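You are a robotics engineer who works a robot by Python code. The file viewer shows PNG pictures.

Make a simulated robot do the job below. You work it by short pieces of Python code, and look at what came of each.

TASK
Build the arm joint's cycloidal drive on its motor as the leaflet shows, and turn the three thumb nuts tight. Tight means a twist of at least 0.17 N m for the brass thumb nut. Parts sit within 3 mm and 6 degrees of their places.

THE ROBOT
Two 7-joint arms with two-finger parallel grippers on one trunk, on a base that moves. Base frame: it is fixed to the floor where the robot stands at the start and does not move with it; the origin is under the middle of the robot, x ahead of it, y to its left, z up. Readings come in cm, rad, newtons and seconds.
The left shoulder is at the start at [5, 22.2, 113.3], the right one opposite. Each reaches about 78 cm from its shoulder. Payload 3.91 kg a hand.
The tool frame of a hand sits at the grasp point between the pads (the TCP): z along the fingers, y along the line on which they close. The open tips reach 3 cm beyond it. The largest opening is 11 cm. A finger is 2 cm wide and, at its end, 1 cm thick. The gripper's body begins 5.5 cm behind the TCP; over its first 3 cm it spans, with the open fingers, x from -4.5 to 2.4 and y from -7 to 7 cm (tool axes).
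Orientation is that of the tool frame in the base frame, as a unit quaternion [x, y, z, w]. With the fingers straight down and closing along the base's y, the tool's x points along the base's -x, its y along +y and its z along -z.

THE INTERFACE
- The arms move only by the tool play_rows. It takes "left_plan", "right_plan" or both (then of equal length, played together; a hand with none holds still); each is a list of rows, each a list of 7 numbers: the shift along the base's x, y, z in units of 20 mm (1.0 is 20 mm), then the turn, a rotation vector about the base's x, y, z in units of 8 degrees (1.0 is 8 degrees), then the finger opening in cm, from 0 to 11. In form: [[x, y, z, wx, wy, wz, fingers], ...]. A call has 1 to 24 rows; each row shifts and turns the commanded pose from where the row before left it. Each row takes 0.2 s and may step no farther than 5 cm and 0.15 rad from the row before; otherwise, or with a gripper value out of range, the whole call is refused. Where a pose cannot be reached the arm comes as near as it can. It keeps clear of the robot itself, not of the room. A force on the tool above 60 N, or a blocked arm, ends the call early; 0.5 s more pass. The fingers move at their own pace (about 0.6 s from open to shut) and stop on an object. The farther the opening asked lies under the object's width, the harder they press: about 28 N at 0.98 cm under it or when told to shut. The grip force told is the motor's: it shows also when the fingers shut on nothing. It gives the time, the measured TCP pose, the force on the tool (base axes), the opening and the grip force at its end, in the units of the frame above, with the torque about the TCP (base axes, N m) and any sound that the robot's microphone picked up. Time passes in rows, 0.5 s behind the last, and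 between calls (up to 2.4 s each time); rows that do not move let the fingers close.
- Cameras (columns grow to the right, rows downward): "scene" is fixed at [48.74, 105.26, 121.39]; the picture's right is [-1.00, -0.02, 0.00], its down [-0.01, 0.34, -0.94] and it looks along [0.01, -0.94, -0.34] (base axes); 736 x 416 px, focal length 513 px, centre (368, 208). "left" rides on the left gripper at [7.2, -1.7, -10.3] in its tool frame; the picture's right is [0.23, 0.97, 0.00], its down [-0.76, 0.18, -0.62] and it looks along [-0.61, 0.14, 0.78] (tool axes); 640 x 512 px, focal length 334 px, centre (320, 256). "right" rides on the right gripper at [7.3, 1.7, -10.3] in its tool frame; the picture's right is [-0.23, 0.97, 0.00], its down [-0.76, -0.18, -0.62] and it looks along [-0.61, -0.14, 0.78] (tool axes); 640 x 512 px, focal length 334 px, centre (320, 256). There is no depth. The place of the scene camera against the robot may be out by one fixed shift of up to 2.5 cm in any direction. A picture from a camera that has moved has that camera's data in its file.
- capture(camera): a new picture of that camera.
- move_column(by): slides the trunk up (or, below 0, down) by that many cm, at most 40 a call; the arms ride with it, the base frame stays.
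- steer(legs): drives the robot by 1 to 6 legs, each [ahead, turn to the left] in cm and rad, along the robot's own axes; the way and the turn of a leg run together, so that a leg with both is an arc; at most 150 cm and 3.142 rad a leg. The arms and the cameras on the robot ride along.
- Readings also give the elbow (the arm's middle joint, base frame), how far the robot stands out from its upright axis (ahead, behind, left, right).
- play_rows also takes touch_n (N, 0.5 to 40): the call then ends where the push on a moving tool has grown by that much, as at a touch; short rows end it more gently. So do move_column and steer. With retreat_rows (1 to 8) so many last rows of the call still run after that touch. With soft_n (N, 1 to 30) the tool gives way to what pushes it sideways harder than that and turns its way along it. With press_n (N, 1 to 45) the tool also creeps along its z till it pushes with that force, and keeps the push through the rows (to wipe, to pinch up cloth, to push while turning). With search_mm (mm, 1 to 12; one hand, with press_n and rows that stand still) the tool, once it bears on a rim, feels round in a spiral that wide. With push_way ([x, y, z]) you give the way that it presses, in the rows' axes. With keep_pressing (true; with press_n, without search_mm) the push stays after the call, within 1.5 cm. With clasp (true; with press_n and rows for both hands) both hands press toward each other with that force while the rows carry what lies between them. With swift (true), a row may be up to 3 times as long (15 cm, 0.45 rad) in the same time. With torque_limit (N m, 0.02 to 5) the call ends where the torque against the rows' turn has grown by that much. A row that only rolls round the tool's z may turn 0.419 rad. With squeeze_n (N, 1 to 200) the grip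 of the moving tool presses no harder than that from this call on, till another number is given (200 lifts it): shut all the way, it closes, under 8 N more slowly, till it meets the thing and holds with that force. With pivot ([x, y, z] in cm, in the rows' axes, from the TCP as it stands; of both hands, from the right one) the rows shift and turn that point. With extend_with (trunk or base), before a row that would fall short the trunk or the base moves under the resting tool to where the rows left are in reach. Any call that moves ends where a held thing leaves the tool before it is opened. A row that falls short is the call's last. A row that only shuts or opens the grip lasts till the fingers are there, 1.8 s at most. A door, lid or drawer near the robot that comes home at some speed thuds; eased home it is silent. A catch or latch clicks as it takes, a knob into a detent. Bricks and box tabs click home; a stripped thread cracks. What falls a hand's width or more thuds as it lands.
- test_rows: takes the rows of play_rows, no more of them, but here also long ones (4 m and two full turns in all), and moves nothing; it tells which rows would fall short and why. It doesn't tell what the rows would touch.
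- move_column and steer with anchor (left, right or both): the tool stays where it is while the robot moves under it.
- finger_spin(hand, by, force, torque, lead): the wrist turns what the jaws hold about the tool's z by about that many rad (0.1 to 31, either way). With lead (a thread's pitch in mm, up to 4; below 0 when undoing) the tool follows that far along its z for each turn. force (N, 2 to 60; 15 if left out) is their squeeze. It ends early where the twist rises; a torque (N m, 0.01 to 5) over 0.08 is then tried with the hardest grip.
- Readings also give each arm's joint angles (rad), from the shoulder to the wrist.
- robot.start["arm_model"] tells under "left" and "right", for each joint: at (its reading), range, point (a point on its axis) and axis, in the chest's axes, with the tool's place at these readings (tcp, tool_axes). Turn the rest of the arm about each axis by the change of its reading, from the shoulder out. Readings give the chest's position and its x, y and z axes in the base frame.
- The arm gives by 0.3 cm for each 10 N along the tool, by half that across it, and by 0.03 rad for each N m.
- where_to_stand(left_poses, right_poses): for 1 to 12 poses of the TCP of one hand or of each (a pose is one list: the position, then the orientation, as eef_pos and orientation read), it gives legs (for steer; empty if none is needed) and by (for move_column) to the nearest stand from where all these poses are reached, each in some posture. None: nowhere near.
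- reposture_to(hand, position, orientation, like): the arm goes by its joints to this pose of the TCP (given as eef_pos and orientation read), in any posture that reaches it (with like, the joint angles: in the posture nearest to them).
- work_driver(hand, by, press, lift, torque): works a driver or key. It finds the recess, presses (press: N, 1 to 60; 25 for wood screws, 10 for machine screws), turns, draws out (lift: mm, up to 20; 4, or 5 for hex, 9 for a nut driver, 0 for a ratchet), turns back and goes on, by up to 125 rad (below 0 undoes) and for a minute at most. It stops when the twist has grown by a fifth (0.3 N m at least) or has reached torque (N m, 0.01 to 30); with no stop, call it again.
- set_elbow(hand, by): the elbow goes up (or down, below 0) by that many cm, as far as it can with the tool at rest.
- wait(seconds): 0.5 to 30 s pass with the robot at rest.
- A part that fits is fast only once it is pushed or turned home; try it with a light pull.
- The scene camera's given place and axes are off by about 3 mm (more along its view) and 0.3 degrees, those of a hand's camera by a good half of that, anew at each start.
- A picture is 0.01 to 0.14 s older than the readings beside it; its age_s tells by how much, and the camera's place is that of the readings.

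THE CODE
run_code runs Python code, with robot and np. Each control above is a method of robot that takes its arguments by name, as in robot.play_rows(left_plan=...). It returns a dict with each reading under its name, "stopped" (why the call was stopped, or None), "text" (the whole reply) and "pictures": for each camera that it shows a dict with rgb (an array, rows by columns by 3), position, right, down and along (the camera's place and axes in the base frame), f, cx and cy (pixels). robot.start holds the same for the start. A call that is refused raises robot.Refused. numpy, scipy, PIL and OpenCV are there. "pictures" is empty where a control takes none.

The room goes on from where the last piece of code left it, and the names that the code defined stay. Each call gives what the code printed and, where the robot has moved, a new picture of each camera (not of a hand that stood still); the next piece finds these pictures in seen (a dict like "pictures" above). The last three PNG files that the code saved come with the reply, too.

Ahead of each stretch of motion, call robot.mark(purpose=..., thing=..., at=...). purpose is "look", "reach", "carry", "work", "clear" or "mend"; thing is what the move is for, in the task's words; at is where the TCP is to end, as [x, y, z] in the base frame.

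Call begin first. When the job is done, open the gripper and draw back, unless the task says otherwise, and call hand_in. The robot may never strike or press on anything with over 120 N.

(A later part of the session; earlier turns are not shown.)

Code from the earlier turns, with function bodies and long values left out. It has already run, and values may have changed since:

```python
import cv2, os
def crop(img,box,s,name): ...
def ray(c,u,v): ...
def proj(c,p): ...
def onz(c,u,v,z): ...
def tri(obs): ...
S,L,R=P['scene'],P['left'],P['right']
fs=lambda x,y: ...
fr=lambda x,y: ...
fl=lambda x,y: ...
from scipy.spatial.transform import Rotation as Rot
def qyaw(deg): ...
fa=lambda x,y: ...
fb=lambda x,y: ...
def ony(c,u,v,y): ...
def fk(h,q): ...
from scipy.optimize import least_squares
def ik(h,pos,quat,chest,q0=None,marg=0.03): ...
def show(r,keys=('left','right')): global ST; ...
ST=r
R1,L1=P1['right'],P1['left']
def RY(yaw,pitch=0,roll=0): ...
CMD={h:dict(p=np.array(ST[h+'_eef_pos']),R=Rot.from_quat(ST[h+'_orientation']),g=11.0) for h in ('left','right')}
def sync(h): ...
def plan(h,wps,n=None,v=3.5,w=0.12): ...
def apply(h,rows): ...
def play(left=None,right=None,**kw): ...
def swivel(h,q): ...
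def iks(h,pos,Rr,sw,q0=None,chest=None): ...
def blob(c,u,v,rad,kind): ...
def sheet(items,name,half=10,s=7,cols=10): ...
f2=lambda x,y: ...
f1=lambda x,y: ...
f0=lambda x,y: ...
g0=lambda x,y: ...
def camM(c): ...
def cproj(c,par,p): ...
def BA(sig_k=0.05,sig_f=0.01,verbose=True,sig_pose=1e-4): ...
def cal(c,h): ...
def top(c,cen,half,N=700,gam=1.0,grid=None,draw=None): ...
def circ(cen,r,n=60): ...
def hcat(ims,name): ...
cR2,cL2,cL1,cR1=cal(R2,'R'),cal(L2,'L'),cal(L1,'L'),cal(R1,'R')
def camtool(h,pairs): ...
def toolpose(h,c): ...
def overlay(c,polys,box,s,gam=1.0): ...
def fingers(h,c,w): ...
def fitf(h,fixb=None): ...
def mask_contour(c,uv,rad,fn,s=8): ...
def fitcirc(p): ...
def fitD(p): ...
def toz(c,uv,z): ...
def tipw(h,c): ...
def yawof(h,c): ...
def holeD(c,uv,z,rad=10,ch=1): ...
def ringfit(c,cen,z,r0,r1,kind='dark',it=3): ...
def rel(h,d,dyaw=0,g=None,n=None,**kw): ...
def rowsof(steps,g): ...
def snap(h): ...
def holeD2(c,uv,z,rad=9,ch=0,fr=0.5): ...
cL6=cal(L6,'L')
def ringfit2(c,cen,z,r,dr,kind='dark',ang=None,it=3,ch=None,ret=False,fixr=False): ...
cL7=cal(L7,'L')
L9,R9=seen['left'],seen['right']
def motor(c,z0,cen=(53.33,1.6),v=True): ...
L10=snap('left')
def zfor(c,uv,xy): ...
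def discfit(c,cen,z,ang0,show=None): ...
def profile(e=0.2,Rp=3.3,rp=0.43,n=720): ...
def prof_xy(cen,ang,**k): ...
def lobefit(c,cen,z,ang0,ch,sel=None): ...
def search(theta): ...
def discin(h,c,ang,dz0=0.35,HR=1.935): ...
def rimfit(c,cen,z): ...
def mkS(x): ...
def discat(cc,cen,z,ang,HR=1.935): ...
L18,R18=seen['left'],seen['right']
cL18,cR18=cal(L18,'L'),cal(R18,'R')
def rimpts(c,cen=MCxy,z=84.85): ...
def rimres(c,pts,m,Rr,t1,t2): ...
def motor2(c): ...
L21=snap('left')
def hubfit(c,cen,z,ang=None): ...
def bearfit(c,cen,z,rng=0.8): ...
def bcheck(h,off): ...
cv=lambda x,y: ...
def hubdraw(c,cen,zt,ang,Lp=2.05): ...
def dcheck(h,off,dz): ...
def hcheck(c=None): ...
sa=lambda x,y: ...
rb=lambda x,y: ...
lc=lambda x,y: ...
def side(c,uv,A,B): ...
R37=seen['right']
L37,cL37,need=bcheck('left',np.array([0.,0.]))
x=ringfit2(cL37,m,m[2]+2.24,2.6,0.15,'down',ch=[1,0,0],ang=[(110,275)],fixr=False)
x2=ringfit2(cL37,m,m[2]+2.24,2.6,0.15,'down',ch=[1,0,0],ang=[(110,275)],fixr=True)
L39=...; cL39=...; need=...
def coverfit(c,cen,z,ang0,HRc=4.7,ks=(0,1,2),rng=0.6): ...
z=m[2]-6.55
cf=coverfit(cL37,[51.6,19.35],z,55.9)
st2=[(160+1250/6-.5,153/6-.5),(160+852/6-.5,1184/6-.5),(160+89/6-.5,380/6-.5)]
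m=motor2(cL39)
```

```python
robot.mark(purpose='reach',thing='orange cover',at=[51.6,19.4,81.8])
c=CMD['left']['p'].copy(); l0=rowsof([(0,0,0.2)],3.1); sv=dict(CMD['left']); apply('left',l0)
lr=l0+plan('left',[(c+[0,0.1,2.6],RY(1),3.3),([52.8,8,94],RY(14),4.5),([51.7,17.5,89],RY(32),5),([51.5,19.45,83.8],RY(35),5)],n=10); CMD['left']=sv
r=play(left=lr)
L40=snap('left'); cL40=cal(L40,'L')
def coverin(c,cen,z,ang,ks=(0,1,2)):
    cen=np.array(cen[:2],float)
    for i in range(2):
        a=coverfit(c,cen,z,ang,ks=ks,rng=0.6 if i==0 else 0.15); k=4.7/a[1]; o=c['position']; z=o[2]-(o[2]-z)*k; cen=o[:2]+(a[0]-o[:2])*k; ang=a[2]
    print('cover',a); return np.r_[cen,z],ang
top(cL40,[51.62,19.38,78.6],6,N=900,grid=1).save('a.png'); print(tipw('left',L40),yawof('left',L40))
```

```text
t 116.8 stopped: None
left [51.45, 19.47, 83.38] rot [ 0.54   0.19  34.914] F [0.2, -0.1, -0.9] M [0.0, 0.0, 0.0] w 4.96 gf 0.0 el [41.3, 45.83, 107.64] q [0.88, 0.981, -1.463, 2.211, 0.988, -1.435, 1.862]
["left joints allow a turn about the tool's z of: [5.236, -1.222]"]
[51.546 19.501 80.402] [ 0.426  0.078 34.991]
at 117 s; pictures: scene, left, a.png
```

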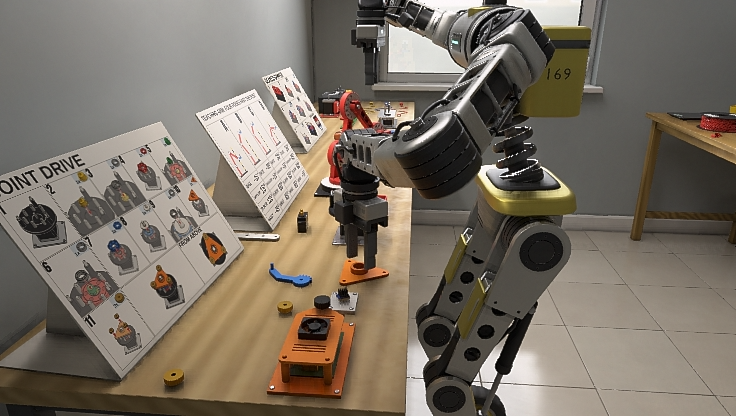

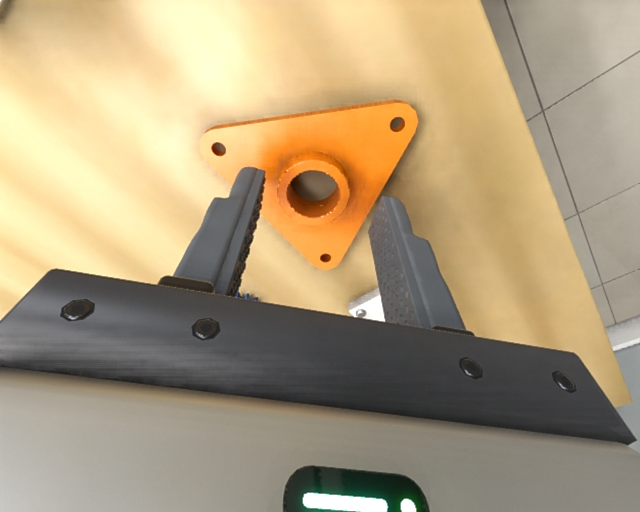

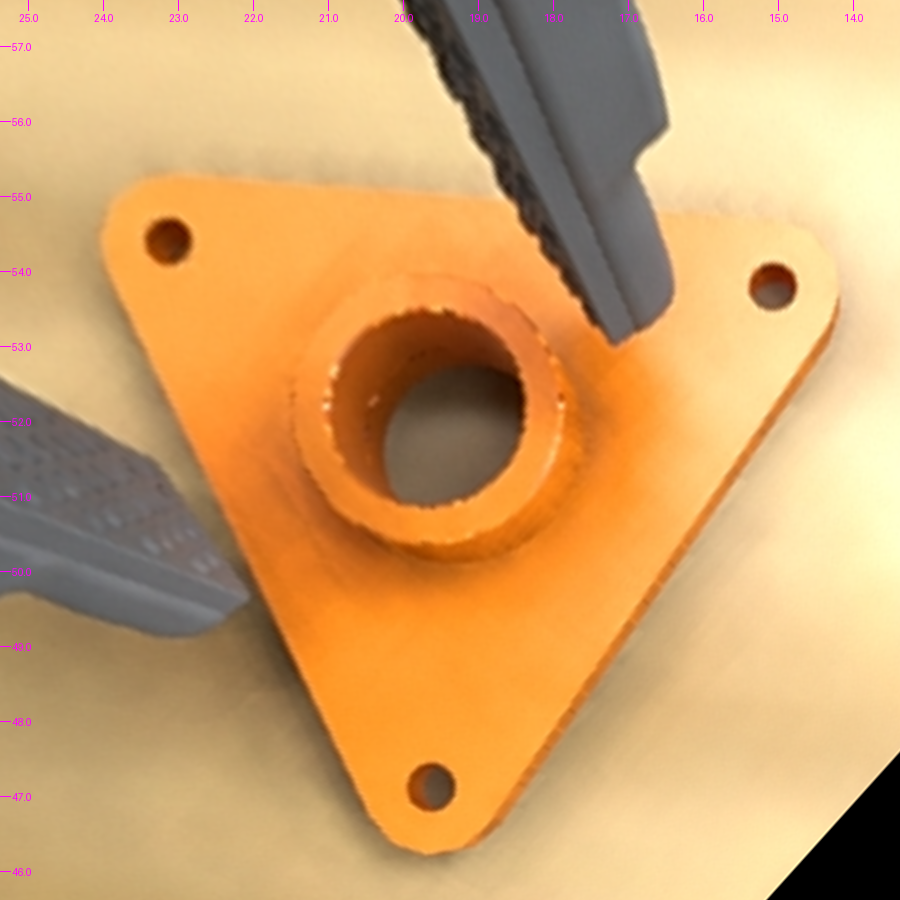

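```python
cv_,ang=coverin(cL40,[51.75,19.3],78.6,55.6); tp=tipw('left',L40); dv=cv_-tp+[0,0,0.2]; print(cv_,ang,dv)
assert abs(dv[:2]).max()<0.6 and -2<dv[2]<-1.2
rows=rowsof([dv*[.5,.5,.3],dv*[.4,.4,.35],dv*[.1,.1,.25],dv*[0,0,.1]],4.6)
for rw in rows[:2]: rw[3]=-0.2/8
r=play(left=rows+rowsof([(0,0,0)],4.2)+rowsof([(0,0,0)],0))
L41=snap('left'); cL41=cal(L41,'L'); cv_,ang=coverin(cL41,cv_,cv_[2],ang); print(cv_,ang,tipw('left',L41),yawof('left',L41))
p,Rm=toolpose('left',L41); cov_t=Rm.T@(cv_-p); print(cov_t)
```

```text
cover (array([51.808, 19.317]), np.float64(4.699283412499074), np.float64(55.68014629763164), np.float64(0.0013922887127833254), array([[  0.309, 137.   ],
       [  0.323, 144.   ],
       [  0.318, 144.   ]]))
[51.808 19.318 78.484] 55.68014629763164 [ 0.262 -0.183 -1.718]
t 118.9 stopped: None
left [51.78, 19.31, 81.99] rot [ 0.03   0.472 35.276] F [0.4, -0.1, -0.5] M [0.0, 0.0, -0.01] w 3.25 gf 28.1 el [40.97, 45.34, 106.93] q [0.853, 0.96, -1.47, 2.164, 0.963, -1.396, 1.852]
["left joints allow a turn about the tool's z of: [5.236, -1.222]"]
cover (array([51.695, 19.035]), np.float64(4.700003653502229), np.float64(55.40789680230224), np.float64(0.003969874200273742), array([[  0.312, 141.   ],
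       [  0.33 , 144.   ],
       [  0.323, 144.   ]]))
[51.695 19.035 78.635] 55.40789680230224 [51.743 19.099 78.874] [-0.091  0.583 35.268]
[ 0.055 -0.111  3.2  ]
at 119 s; pictures: scene, left
```

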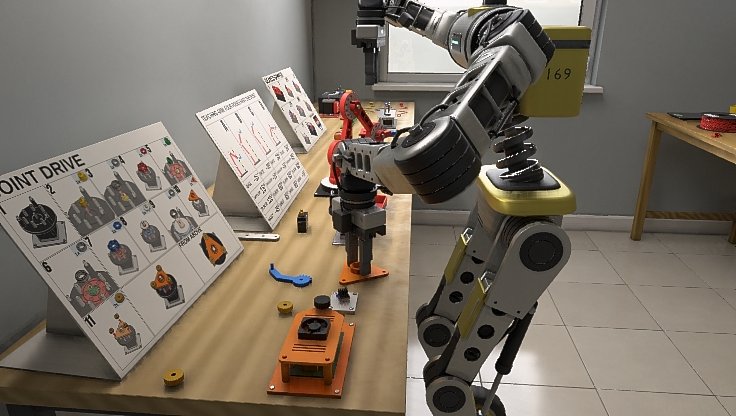

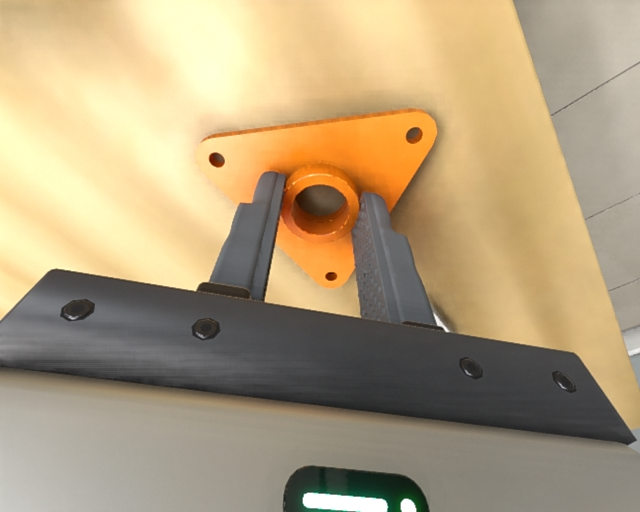

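```python
CMD['left']['p']=0.5*(p+np.array(ST['left_eef_pos'])); CMD['left']['R']=Rot.from_matrix(Rm)
Rz=lambda a:Rot.from_euler('z',a,degrees=True)
R0c=CMD['left']['R']; dY=-4.1-ang; RC=Rz(dY)*R0c; tg=np.array([53.38,1.6,0])-RC.as_matrix()@cov_t
robot.mark(purpose='carry',thing='orange cover',at=[tg[0],tg[1],91.3])
c=CMD['left']['p']
lr=plan('left',[(c+[0.1,-.2,4.5],Rz(-5)*R0c,0),([52.2,15.5,93],Rz(-25)*R0c,0),([tg[0]-.2,tg[1]+2,94.9],Rz(dY+2)*R0c,0),([tg[0],tg[1],94.2],RC,0),([tg[0],tg[1],92.9],RC,0)],n=14)
r=play(left=lr)
def ccheck():
    c=snap('left'); cc=cal(c,'L'); m=motor2(cc); p,Rm=toolpose('left',c); cw=p+Rm@cov_t; yw=yawof('left',c)
    print('motor',m,'cover (carried)',cw,'need',m[:2]-cw[:2],'top above plate',round(cw[2]-m[2],3),'yaw',yw); return c,cc,m,cw
L42,cL42,m,cw=ccheck(); cv2_,a2=coverin(cL42,cw,cw[2],-4.1); print(cv2_,a2)
overlay(cL42,[np.c_[circ(m,5.468),np.full(60,m[2]-.3)]],(180,30,460,300),4,.8).save('a.png')
```

```text
t 122.1 stopped: None
left [53.39, 1.7, 92.99] rot [  0.04    0.36  -24.125] F [-0.7, 0.5, -0.4] M [-0.02, 0.02, 0.0] w 3.25 gf 27.7 el [53.67, 30.43, 109.06] q [1.203, 0.347, -1.475, 2.026, 1.251, -1.693, 1.222]
["left joints allow a turn about the tool's z of: [4.189, -1.92]"]
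motor [53.33  1.58 85.1 ] cover (carried) [53.36   1.724 89.698] need [-0.029 -0.144] top above plate 4.598 yaw [ -0.067   0.482 -24.111]
cover (array([53.355,  1.722]), np.float64(4.699956506983883), np.float64(-3.984717573612811), np.float64(0.0025863493551658806), array([[  0.305, 129.   ],
       [  0.328, 134.   ],
       [  0.32 , 137.   ]]))
[53.355  1.722 89.705] -3.984717573612811
at 122 s; pictures: scene, left, a.png
```

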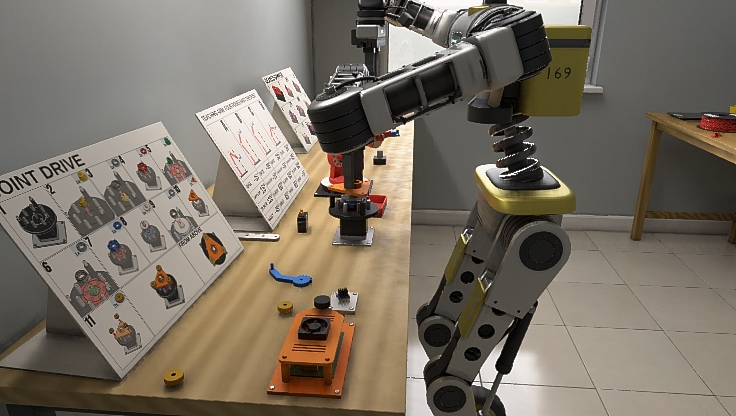

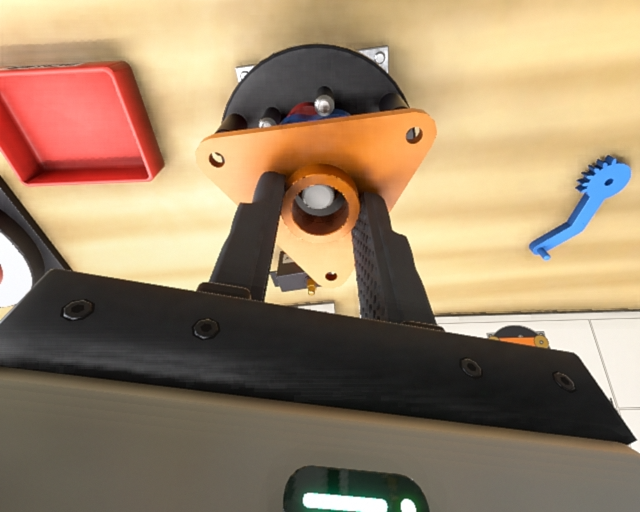

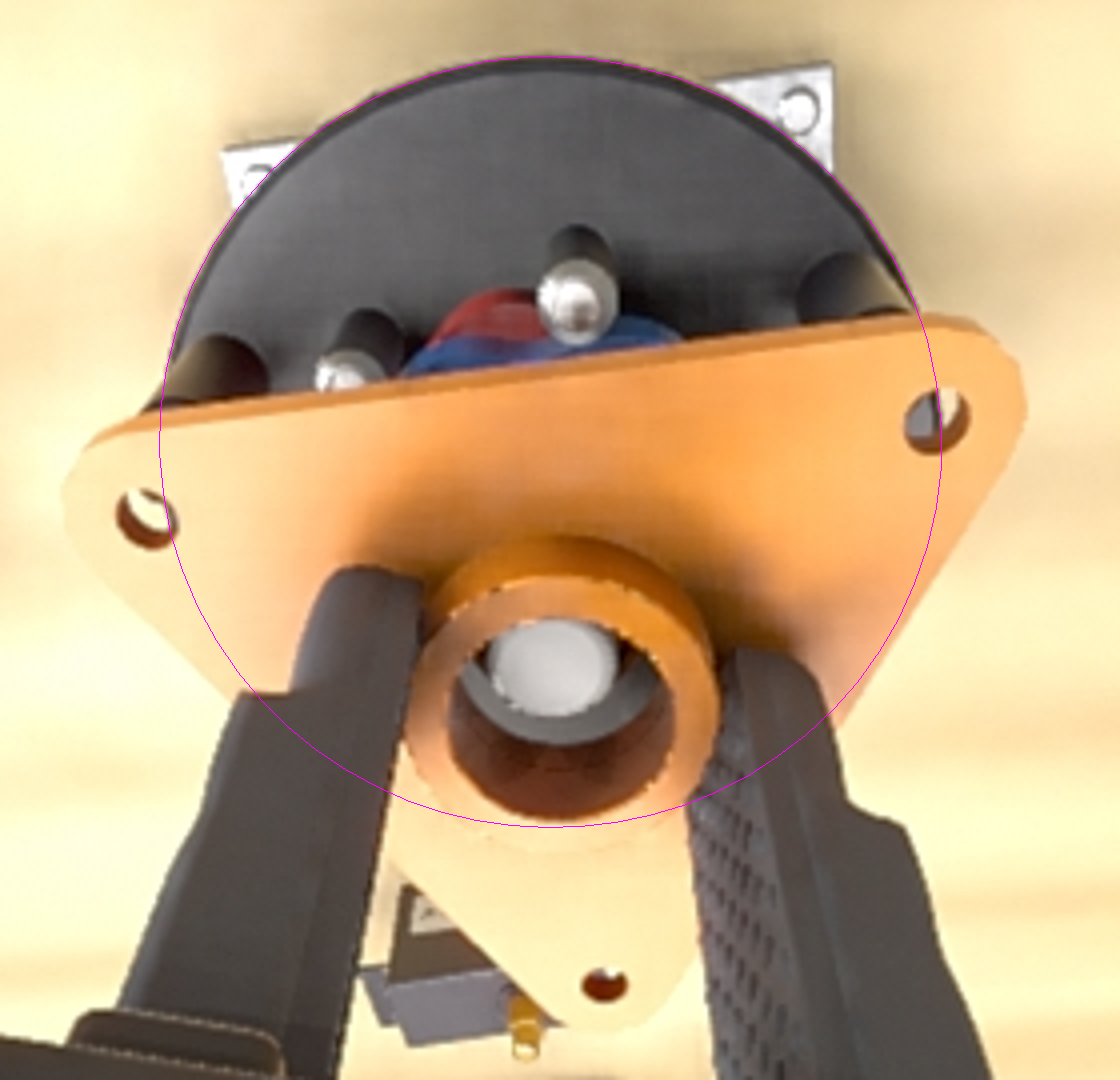

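```python
r=play(left=rowsof([(-0.02,-0.1,-0.2,-0.1),(0,-0.04,-0.2)],0))
L43,cL43,m,cw=ccheck()
if np.hypot(*(m[:2]-cw[:2]))<0.06:
    r=play(left=rowsof([(0,0,0)]*8,0),press_n=7)
    L44,cL44,m,cw=ccheck()
    overlay(cL44,[np.c_[circ(m,5.468),np.full(60,m[2]-.3)]],(170,30,470,310),4,.8).save('a.png')
```

```text
t 122.9 stopped: None
left [53.49, 1.54, 92.46] rot [ -0.096   0.448 -24.126] F [-0.1, 0.2, -0.5] M [0.02, -0.02, -0.01] w 3.25 gf 28.0 el [53.84, 30.18, 108.88] q [1.196, 0.339, -1.484, 2.016, 1.241, -1.686, 1.22]
["left joints allow a turn about the tool's z of: [4.189, -1.92]"]
motor [53.256  1.604 85.039] cover (carried) [53.245  1.499 89.227] need [0.011 0.105] top above plate 4.188 yaw [ -0.136   0.557 -24.168]
at 123 s; pictures: scene, left
```

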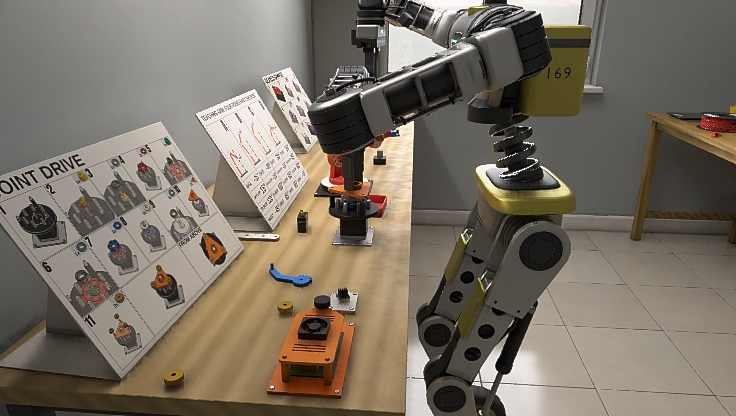

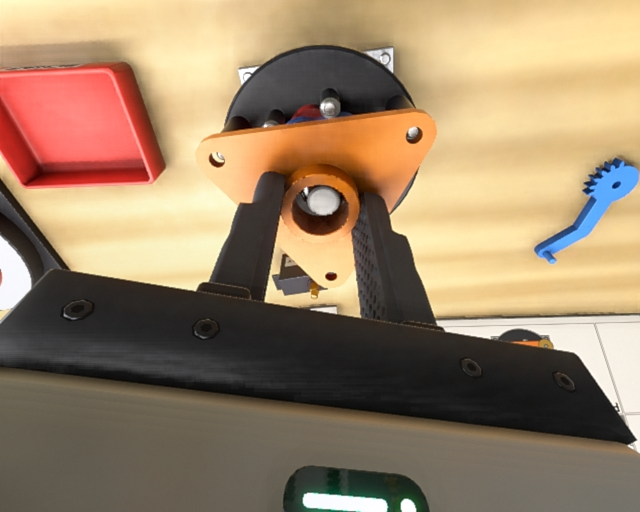

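```python
r=play(left=rowsof([(0.005,0.085,-0.08)],0))
L43,cL43,m,cw=ccheck()
if np.hypot(*(m[:2]-cw[:2]))<0.07:
    r=play(left=rowsof([(0,0,0)]*8,0),press_n=7)
    L44,cL44,m,cw=ccheck()
    overlay(cL44,[np.c_[circ(m,5.468),np.full(60,m[2]-.3)]],(170,30,470,310),4,.8).save('a.png')
```

```text
t 123.6 stopped: None
left [53.45, 1.7, 92.29] rot [ -0.011   0.584 -24.71 ] F [0.1, -0.8, -0.6] M [-0.02, -0.04, -0.01] w 3.25 gf 28.0 el [53.77, 30.45, 108.96] q [1.194, 0.342, -1.485, 2.016, 1.239, -1.682, 1.211]
["left joints allow a turn about the tool's z of: [4.189, -1.92]"]
motor [53.313  1.601 84.98 ] cover (carried) [53.307  1.618 89.085] need [ 0.006 -0.017] top above plate 4.105 yaw [ -0.166   0.488 -24.557]
t 125.3 stopped: None
left [53.41, 1.62, 91.32] rot [  0.014   0.472 -24.71 ] F [-0.7, -0.1, 7.4] M [0.02, 0.04, 0.03] w 3.26 gf 27.6 el [53.23, 30.42, 108.2] q [1.178, 0.344, -1.501, 2.005, 1.215, -1.667, 1.203]
["left joints allow a turn about the tool's z of: [4.189, -1.92]"]
motor [53.269  1.6   85.03 ] cover (carried) [53.251  1.579 88.13 ] need [0.018 0.021] top above plate 3.1 yaw [ -0.011   0.483 -24.654]
at 125 s; pictures: scene, left, a.png
```

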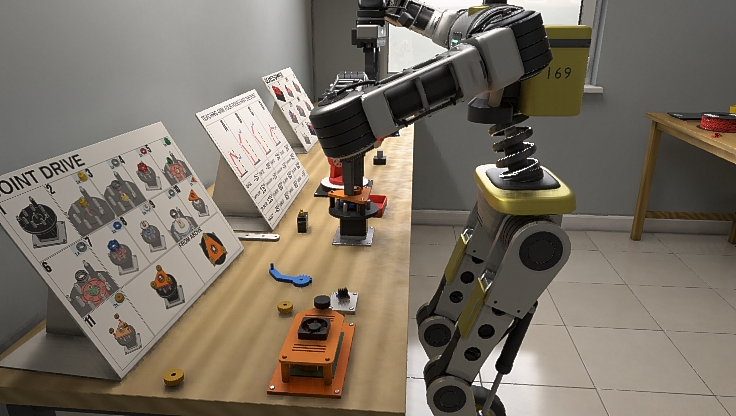

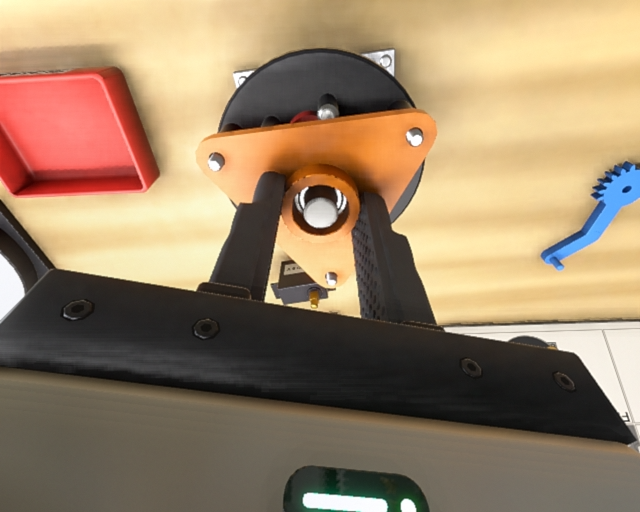

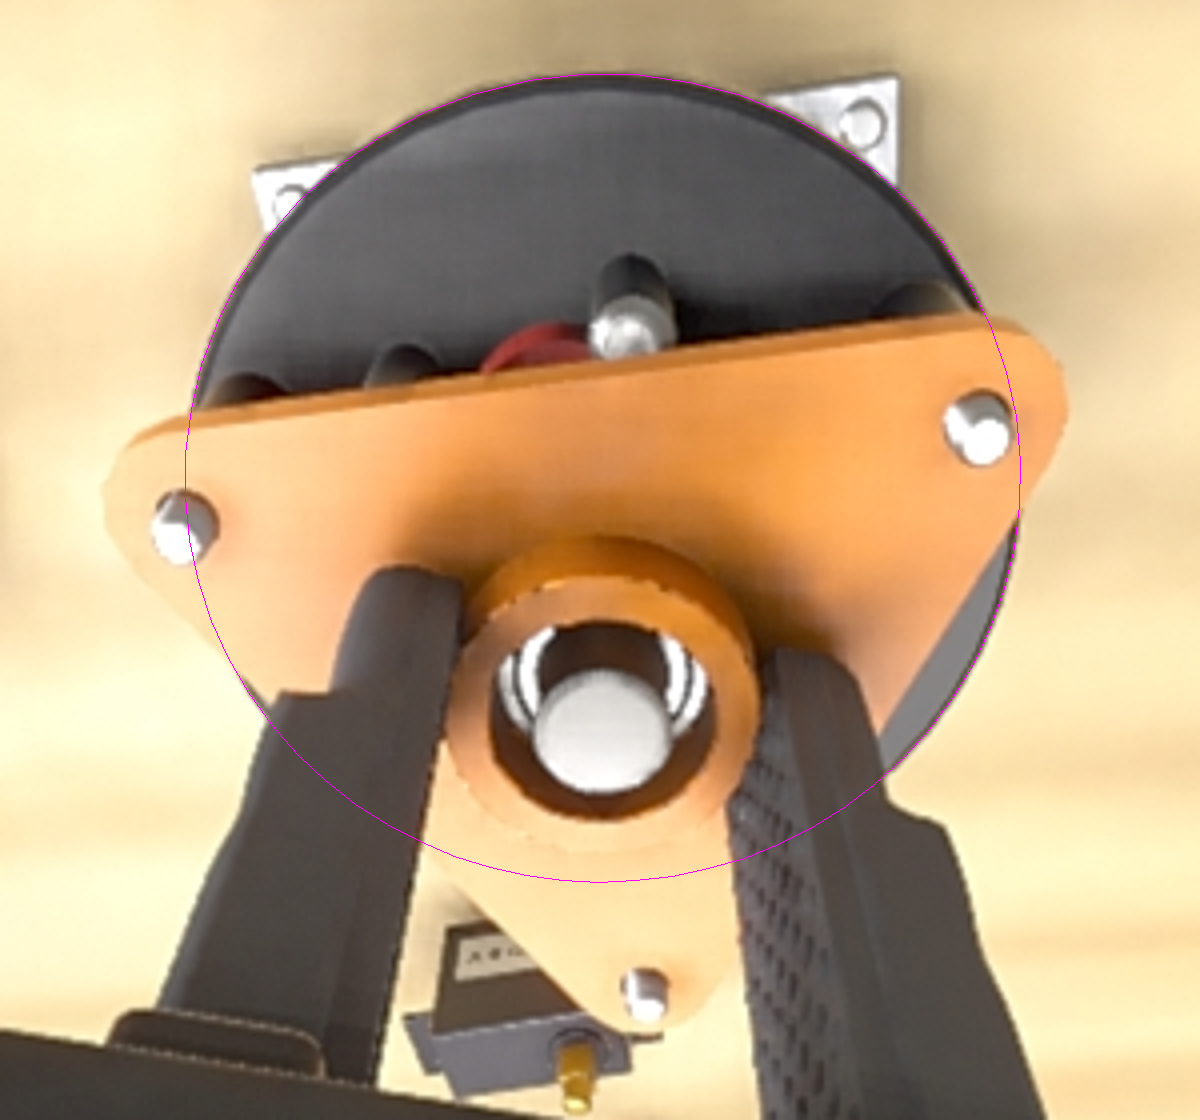

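```python
robot.mark(purpose='reach',thing='first thumb nut',at=[63.3,32.9,81.3])
c=CMD['left']['p'].copy(); l0=rowsof([(0,0,0.25)],4.1); sv=dict(CMD['left']); apply('left',l0)
lr=l0+plan('left',[(c+[0.1,0.3,2.3],RY(-24),4.2),([56.5,11,94.3],RY(-17),4.2),([62.3,29.5,89],RY(-3),4.2),([63.2,32.95,83.7],RY(0),4.2)],n=13); CMD['left']=sv
r=play(left=lr)
L45=snap('left'); cL45=cal(L45,'L'); print(tipw('left',L45),yawof('left',L45))
top(cL45,[63.35,32.85,78.85],2.2,N=900,grid=.5).save('a.png')
```

```text
t 128.5 stopped: None
left [63.23, 32.9, 83.33] rot [-0.228  0.23   0.343] F [-0.2, -0.3, 0.0] M [0.0, 0.03, 0.01] w 4.22 gf 0.2 el [39.95, 47.7, 110.94] q [0.991, 1.093, -1.382, 1.709, 1.262, -1.283, 0.639]
["left joints allow a turn about the tool's z of: [3.665, -2.443]"]
[63.245 32.873 80.489] [-0.161  0.051  0.378]
at 128 s; pictures: scene, left, a.png
```

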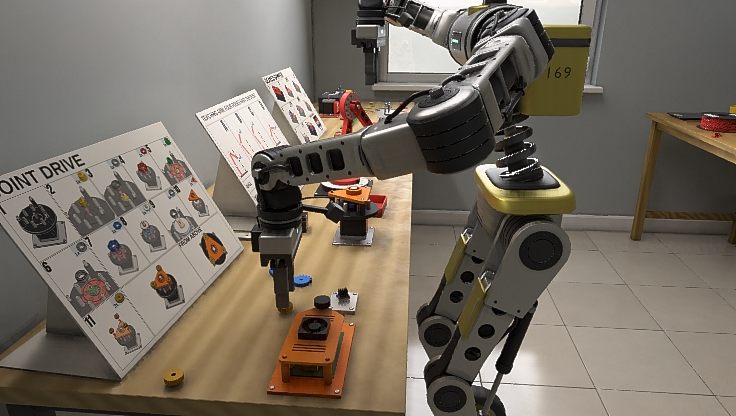

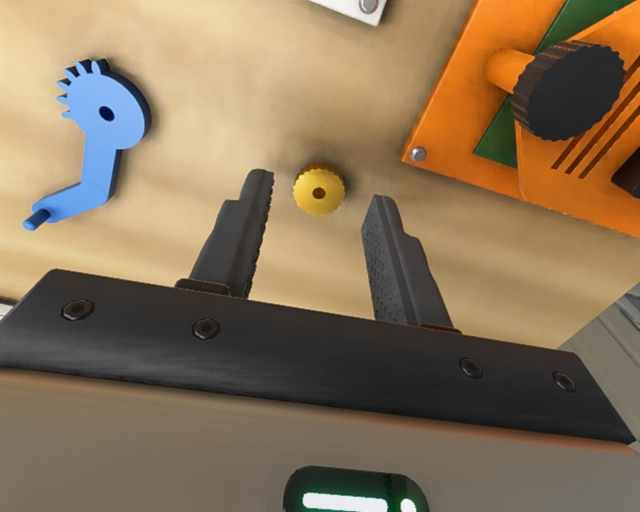

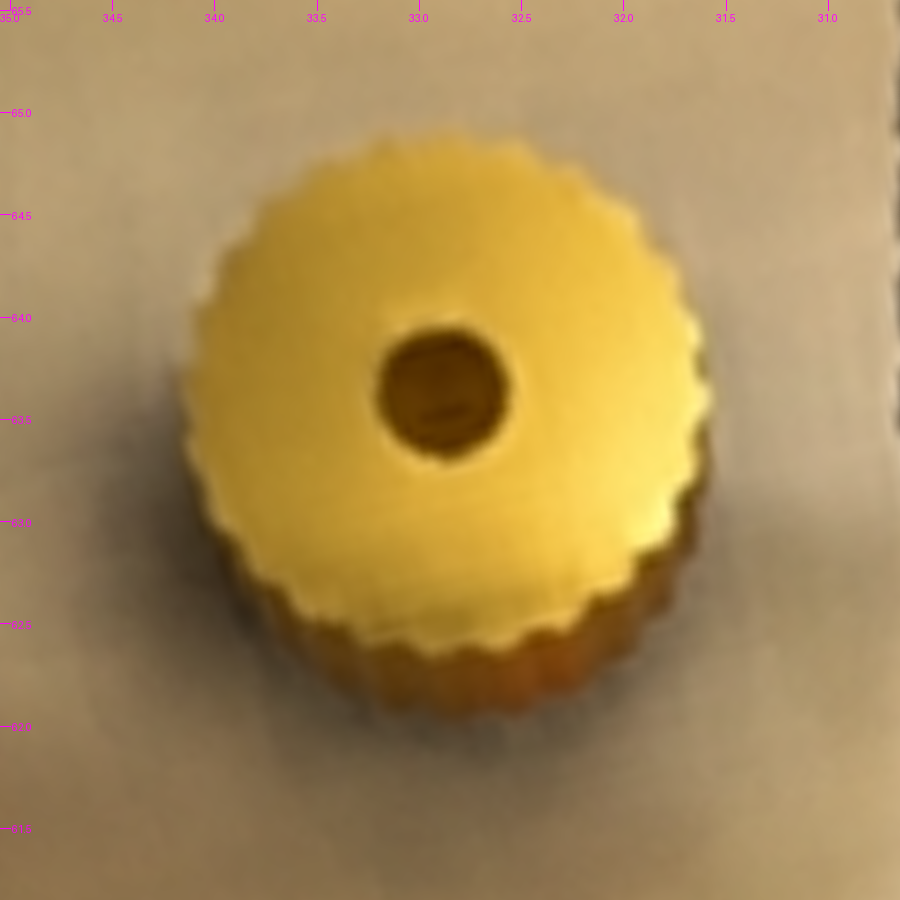

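```python
items=[];NO={}
Pn={'L9':L9,'L10':L10,'L45':L45,'L37':L37,'L39':L39,'L18':L18,'L21':L21,'L1':L1}
for nm,c in Pn.items():
    cc=cal(c,'L')
    for k,P3_ in (('n1',[63.38,32.88,79.2]),('lever',[62.08,23.25,78.65])):
        uv=proj(cc,P3_)
        if 8<uv[0]<632 and 8<uv[1]<(270+uv[0]*.12):
            dist=np.linalg.norm(np.array(P3_)-cc['position']); u,v=blob(c,*uv,min(14,200/dist),'d'); NO[(k,nm)]=(u,v); items.append((k+nm,c,u,v))
sheet(items,'a.png',half=14,s=5)
obs=[(cal(Pn[p],'L'),*uv) for (k,p),uv in NO.items() if k=='n1']; print(tri(obs))
for nm in Pn:
    cc=cal(Pn[nm],'L')
    if ('n1',nm) in NO and ('lever',nm) in NO:
        lv=onz(cc,*NO[('lever',nm)],78.6); print(nm,lv,[np.round(onz(cc,*NO[('n1',nm)],z)[:2]-lv[:2],2) for z in (78.85,79.25)])
overlay(S,[],(160,362,190,392),24,.7).save('b.png')
```

```text
(array([63.349, 32.839, 79.345]), [array([2.1, 2.1]), array([ 1.8, -2.3]), array([ 0.3, -0.4]), array([1.4, 0.1]), array([-1.8, -0.7]), array([-0.9,  0.4])])
L45 [62.176 23.12  78.6  ] [array([1.45, 9.77]), array([1.25, 9.72])]
L37 [62.219 23.27  78.6  ] [array([ 1.52, 10.12]), array([1.23, 9.56])]
L39 [62.255 23.603 78.6  ] [array([ 1.53, 10.24]), array([1.21, 9.63])]
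L1 [62.049 23.238 78.6  ] [array([1.37, 9.72]), array([1.25, 9.72])]
at 128 s; pictures: a.png, b.png
```

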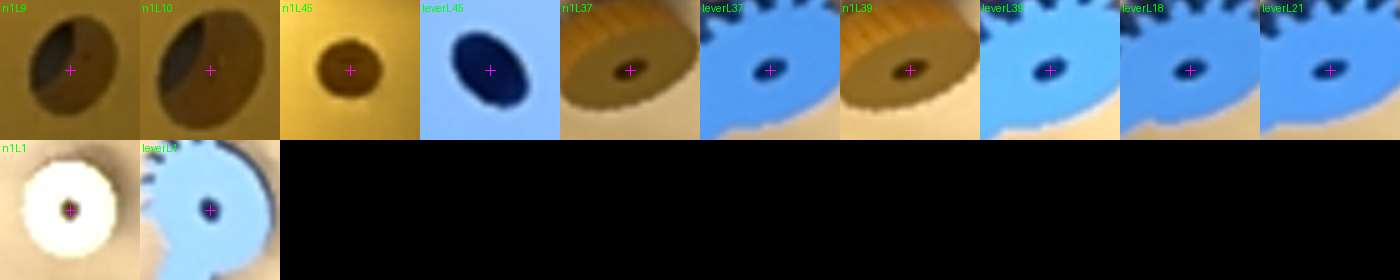

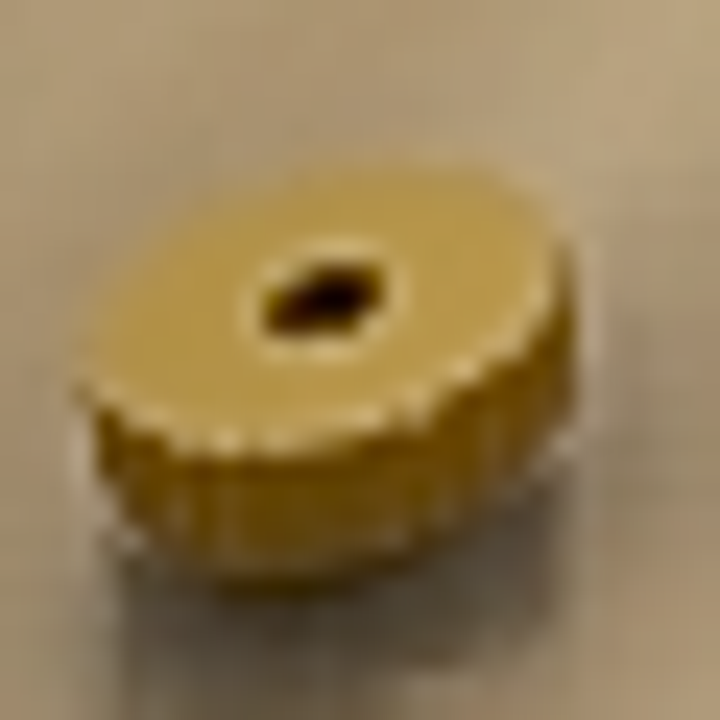

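```python
def nutfit(c,cen,z,rng=0.5):
    g=c['rgb'].astype(np.float32)[...,:2].mean(2); t=np.radians(np.arange(0,360,15)); xs=np.arange(-rng,rng+.01,0.03); C=np.array([(cen[0]+u,cen[1]+v) for u in xs for v in xs])
    def samp(r):
        Pw=np.stack([C[:,:1]+r*np.cos(t),C[:,1:]+r*np.sin(t),np.full((len(C),len(t)),z)],-1); uv=proj(c,Pw).astype(np.float32); return cv2.remap(g,uv[...,0],uv[...,1],cv2.INTER_LINEAR)
    sc=np.clip(samp(0.42)-samp(0.22),-20,40).mean(1); return ringfit2(c,C[sc.argmax()],z,0.32,0.1,'up',ch=[.5,.5,0],it=2)
x=nutfit(cL45,[63.42,32.85],79.25); tp=tipw('left',L45); dv=np.r_[x[:2],78.5]-tp; print(x,dv)
r=play(left=rowsof([dv*[.5,.5,.3],dv*[.4,.4,.35],dv*[.1,.1,.25],dv*[0,0,.1]],3.8)+rowsof([(0,0,0)],3.4)+rowsof([(0,0,0)],0))
L46=snap('left'); cL46=cal(L46,'L'); tp=tipw('left',L46); x=nutfit(cL46,tp,tp[2]+.75); print(x,tp)
u,v=blob(L46,*proj(cL46,[62.15,23.2,78.6]),16,'d'); print('lever',onz(cL46,u,v,78.6))
top(cL46,[x[0],x[1],tp[2]+.75],1.8,N=900,grid=.5,gam=.7,draw=[circ(x,x[2]),circ(x,1.23)]).save('a.png')
```

```text
[ 63.422  32.836   0.312 144.   ] [ 0.177 -0.037 -1.989]
t 130.4 stopped: None
left [63.5, 32.97, 81.51] rot [-0.229  0.23   0.229] F [-0.1, 0.6, 0.8] M [0.0, 0.0, 0.01] w 2.35 gf 28.1 el [40.37, 47.62, 110.39] q [0.96, 1.065, -1.391, 1.662, 1.243, -1.244, 0.628]
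["left joints allow a turn about the tool's z of: [3.665, -2.443]"]
[ 63.367  32.8     0.316 142.   ] [63.413 32.831 78.608]
lever [62.178 23.006 78.6  ]
at 130 s; pictures: scene, left, a.png
```

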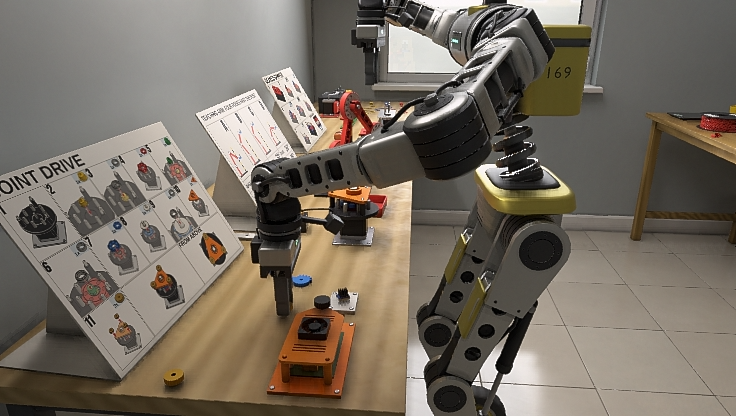

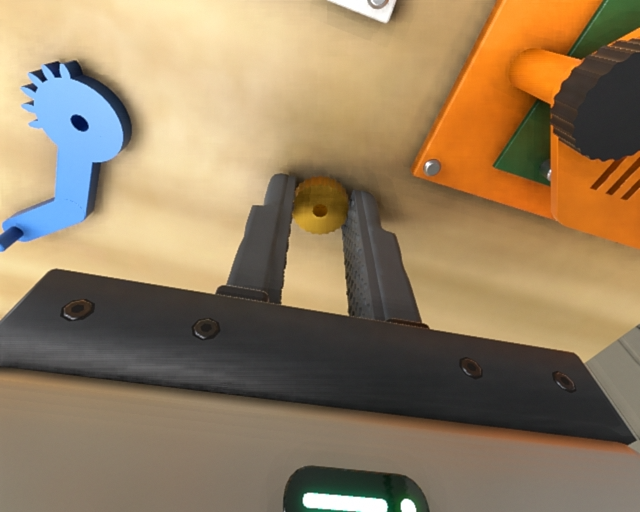

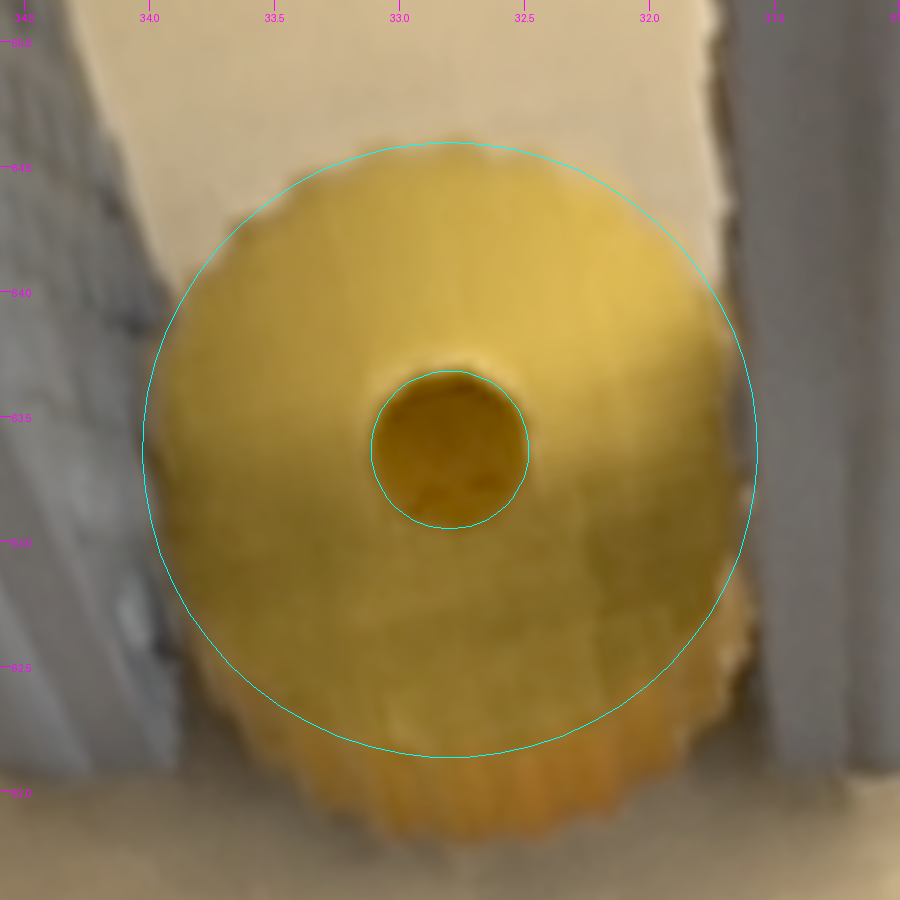

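```python
p,Rm=toolpose('left',L46); nut_t=Rm.T@(np.r_[x[:2],tp[2]+.75]-p); print(nut_t)
CMD['left']['p']=0.5*(p+np.array(ST['left_eef_pos'])); CMD['left']['R']=Rot.from_matrix(Rm)
SA=[115.9,-124.1,-4.1]; soff=lambda k:4.7*np.array([np.cos(np.radians(SA[k])),np.sin(np.radians(SA[k]))])
tg=np.r_[np.array([53.36,1.55])+soff(0),0]-RY(0).as_matrix()@nut_t
robot.mark(purpose='carry',thing='first thumb nut',at=[tg[0],tg[1],92])
c=CMD['left']['p']
lr=plan('left',[(c+[-.1,-.5,4],RY(0),0),([60,24.5,91.5],RY(0),0),([tg[0]+.8,tg[1]+2,94.2],RY(0),0),([tg[0],tg[1],93.6],RY(0),0),([tg[0],tg[1],92.6],RY(0),0)],n=14)
r=play(left=lr)
def ncheck(k,name='a.png'):
    c=snap('left'); cc=cal(c,'L'); m=motor2(cc); tp=tipw('left',c); x=nutfit(cc,tp,tp[2]+NDZ,0.4); need=m[:2]+soff(k)-x[:2]
    print('motor',m,'nut',x,'need',need,'nut top above plate',round(tp[2]+NDZ-m[2],3),'yaw',yawof('left',c))
    overlay(cc,[np.c_[circ(m,5.468),np.full(60,m[2]-.3)],np.c_[circ(x,x[2]),np.full(60,tp[2]+NDZ)]]+[np.c_[circ(m[:2]+soff(j),.22),np.full(60,m[2]+3.58)] for j in range(3)],(110,30,530,300),3,.8).save(name)
    return c,cc,m,need
NDZ=0.75
L47,cL47,m,need=ncheck(0)
```

```text
[ 0.029 -0.121  2.21 ]
t 133.7 stopped: None
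left [51.37, 5.96, 92.62] rot [ 0.229 -0.229 -0.115] F [-0.6, 0.2, 0.2] M [0.04, 0.02, -0.06] w 2.35 gf 28.3 el [51.7, 34.62, 107.69] q [1.129, 0.492, -1.44, 2.194, 1.203, -1.728, 1.646]
["left joints allow a turn about the tool's z of: [4.712, -1.396]"]
motor [53.393  1.506 84.98 ] nut [ 51.343   5.827   0.304 144.   ] need [-0.003 -0.093] nut top above plate 5.345 yaw [-0.019 -0.125 -0.072]
at 134 s; pictures: scene, left, a.png
```

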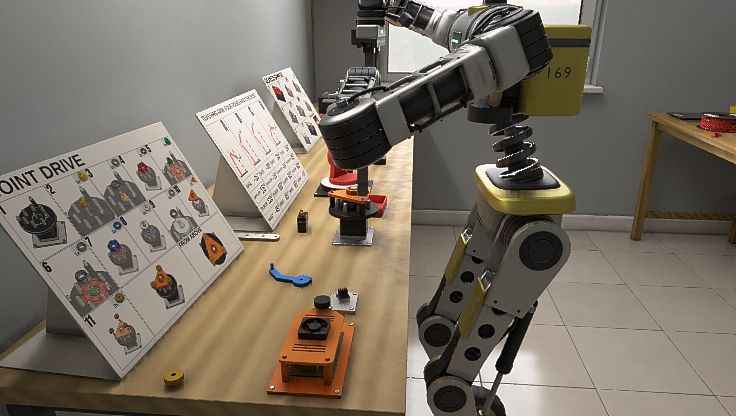

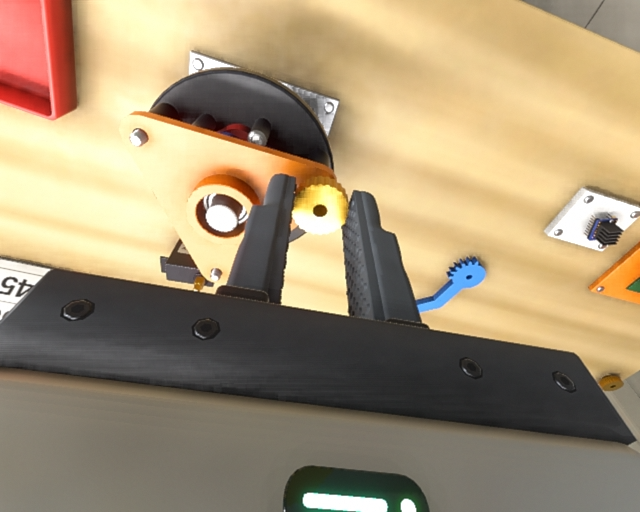

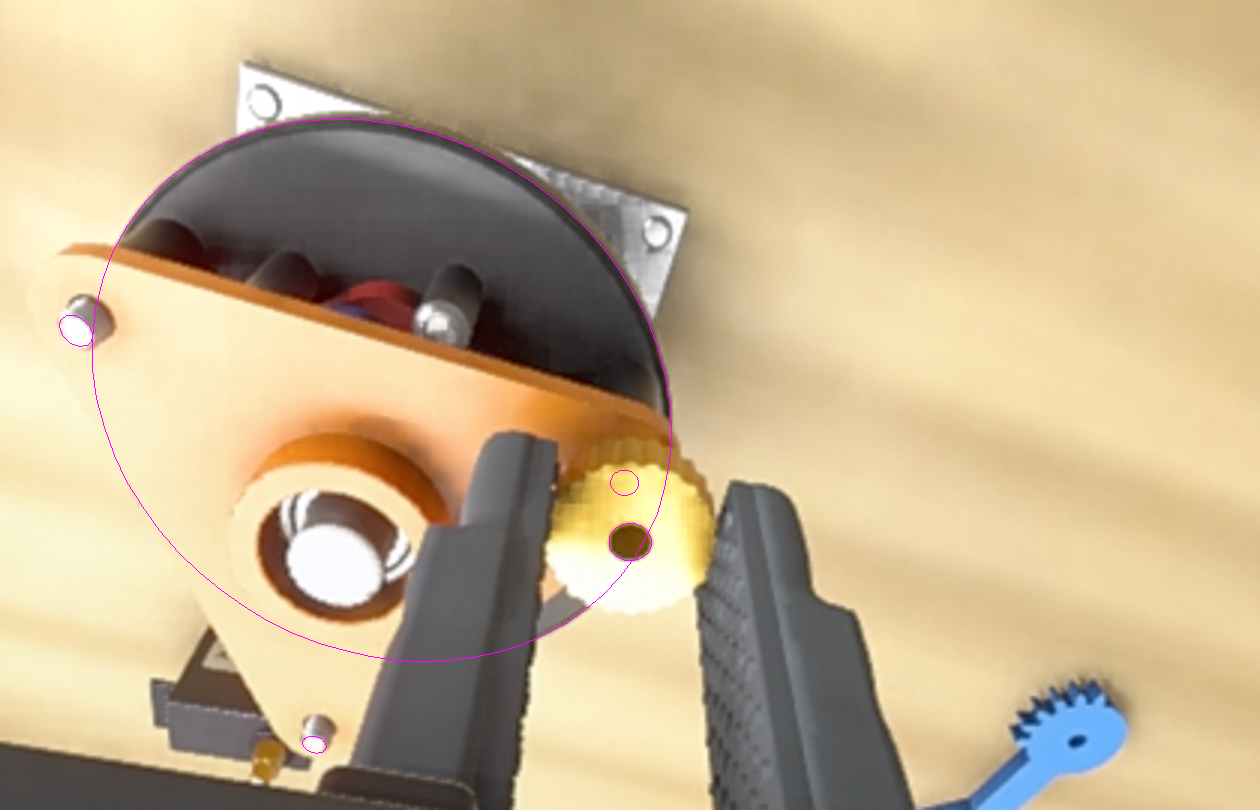

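```python
r=play(left=rowsof([(0,-0.05,-0.2),(0,0,-0.15)],0))
L48,cL48,m,need=ncheck(0)
```

```text
t 134.6 stopped: None
left [51.35, 5.89, 92.34] rot [ 0.229 -0.229 -0.115] F [1.5, 2.5, -0.8] M [0.06, -0.04, 0.0] w 2.35 gf 28.6 el [51.47, 34.1, 107.94] q [1.122, 0.487, -1.447, 2.185, 1.19, -1.723, 1.644]
["left joints allow a turn about the tool's z of: [4.712, -1.396]"]
motor [53.272  1.48  85.058] nut [ 51.23    5.652   0.306 143.   ] need [-0.011  0.056] nut top above plate 4.966 yaw [ 0.137 -0.166  0.005]
at 135 s; pictures: scene, left, a.png
```

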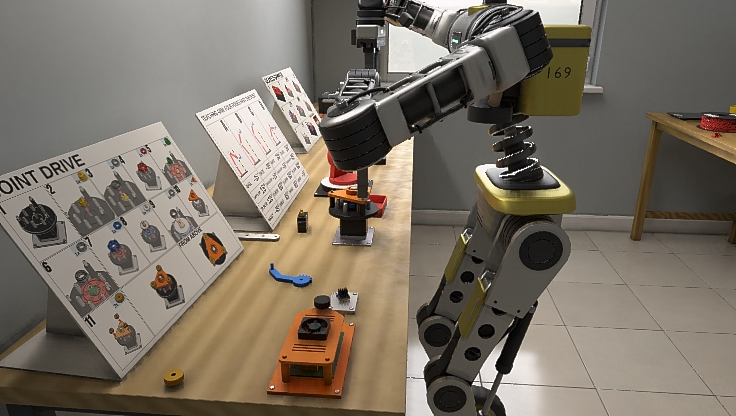

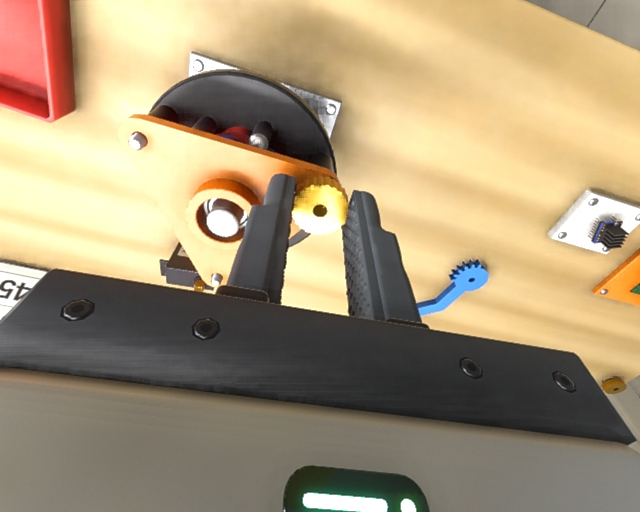

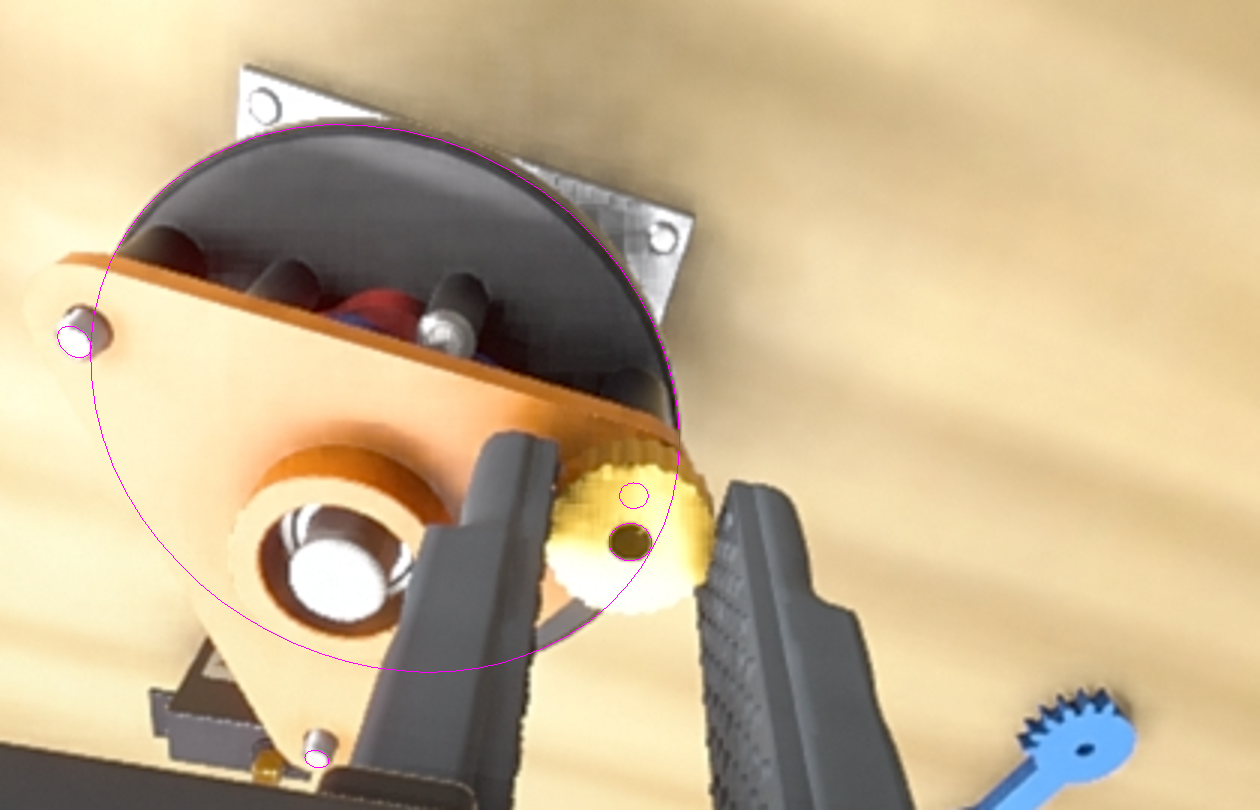

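```python
r=play(left=rowsof([(0.01,0.05,0)]+[(0,0,0)]*4,0),press_n=4)
L49,cL49,m,need=ncheck(0)
```

```text
t 135.7 stopped: None
left [51.38, 5.9, 92.21] rot [ 0.229 -0.229 -0.115] F [1.4, 1.0, 3.8] M [0.03, -0.02, -0.02] w 2.35 gf 27.8 el [51.25, 34.26, 107.89] q [1.121, 0.489, -1.449, 2.185, 1.185, -1.719, 1.641]
["left joints allow a turn about the tool's z of: [4.712, -1.396]"]
motor [53.417  1.541 85.039] nut [ 51.385   5.757   0.305 144.   ] need [-0.021  0.012] nut top above plate 4.892 yaw [ 0.105 -0.222 -0.041]
at 136 s; pictures: scene, a.png
```

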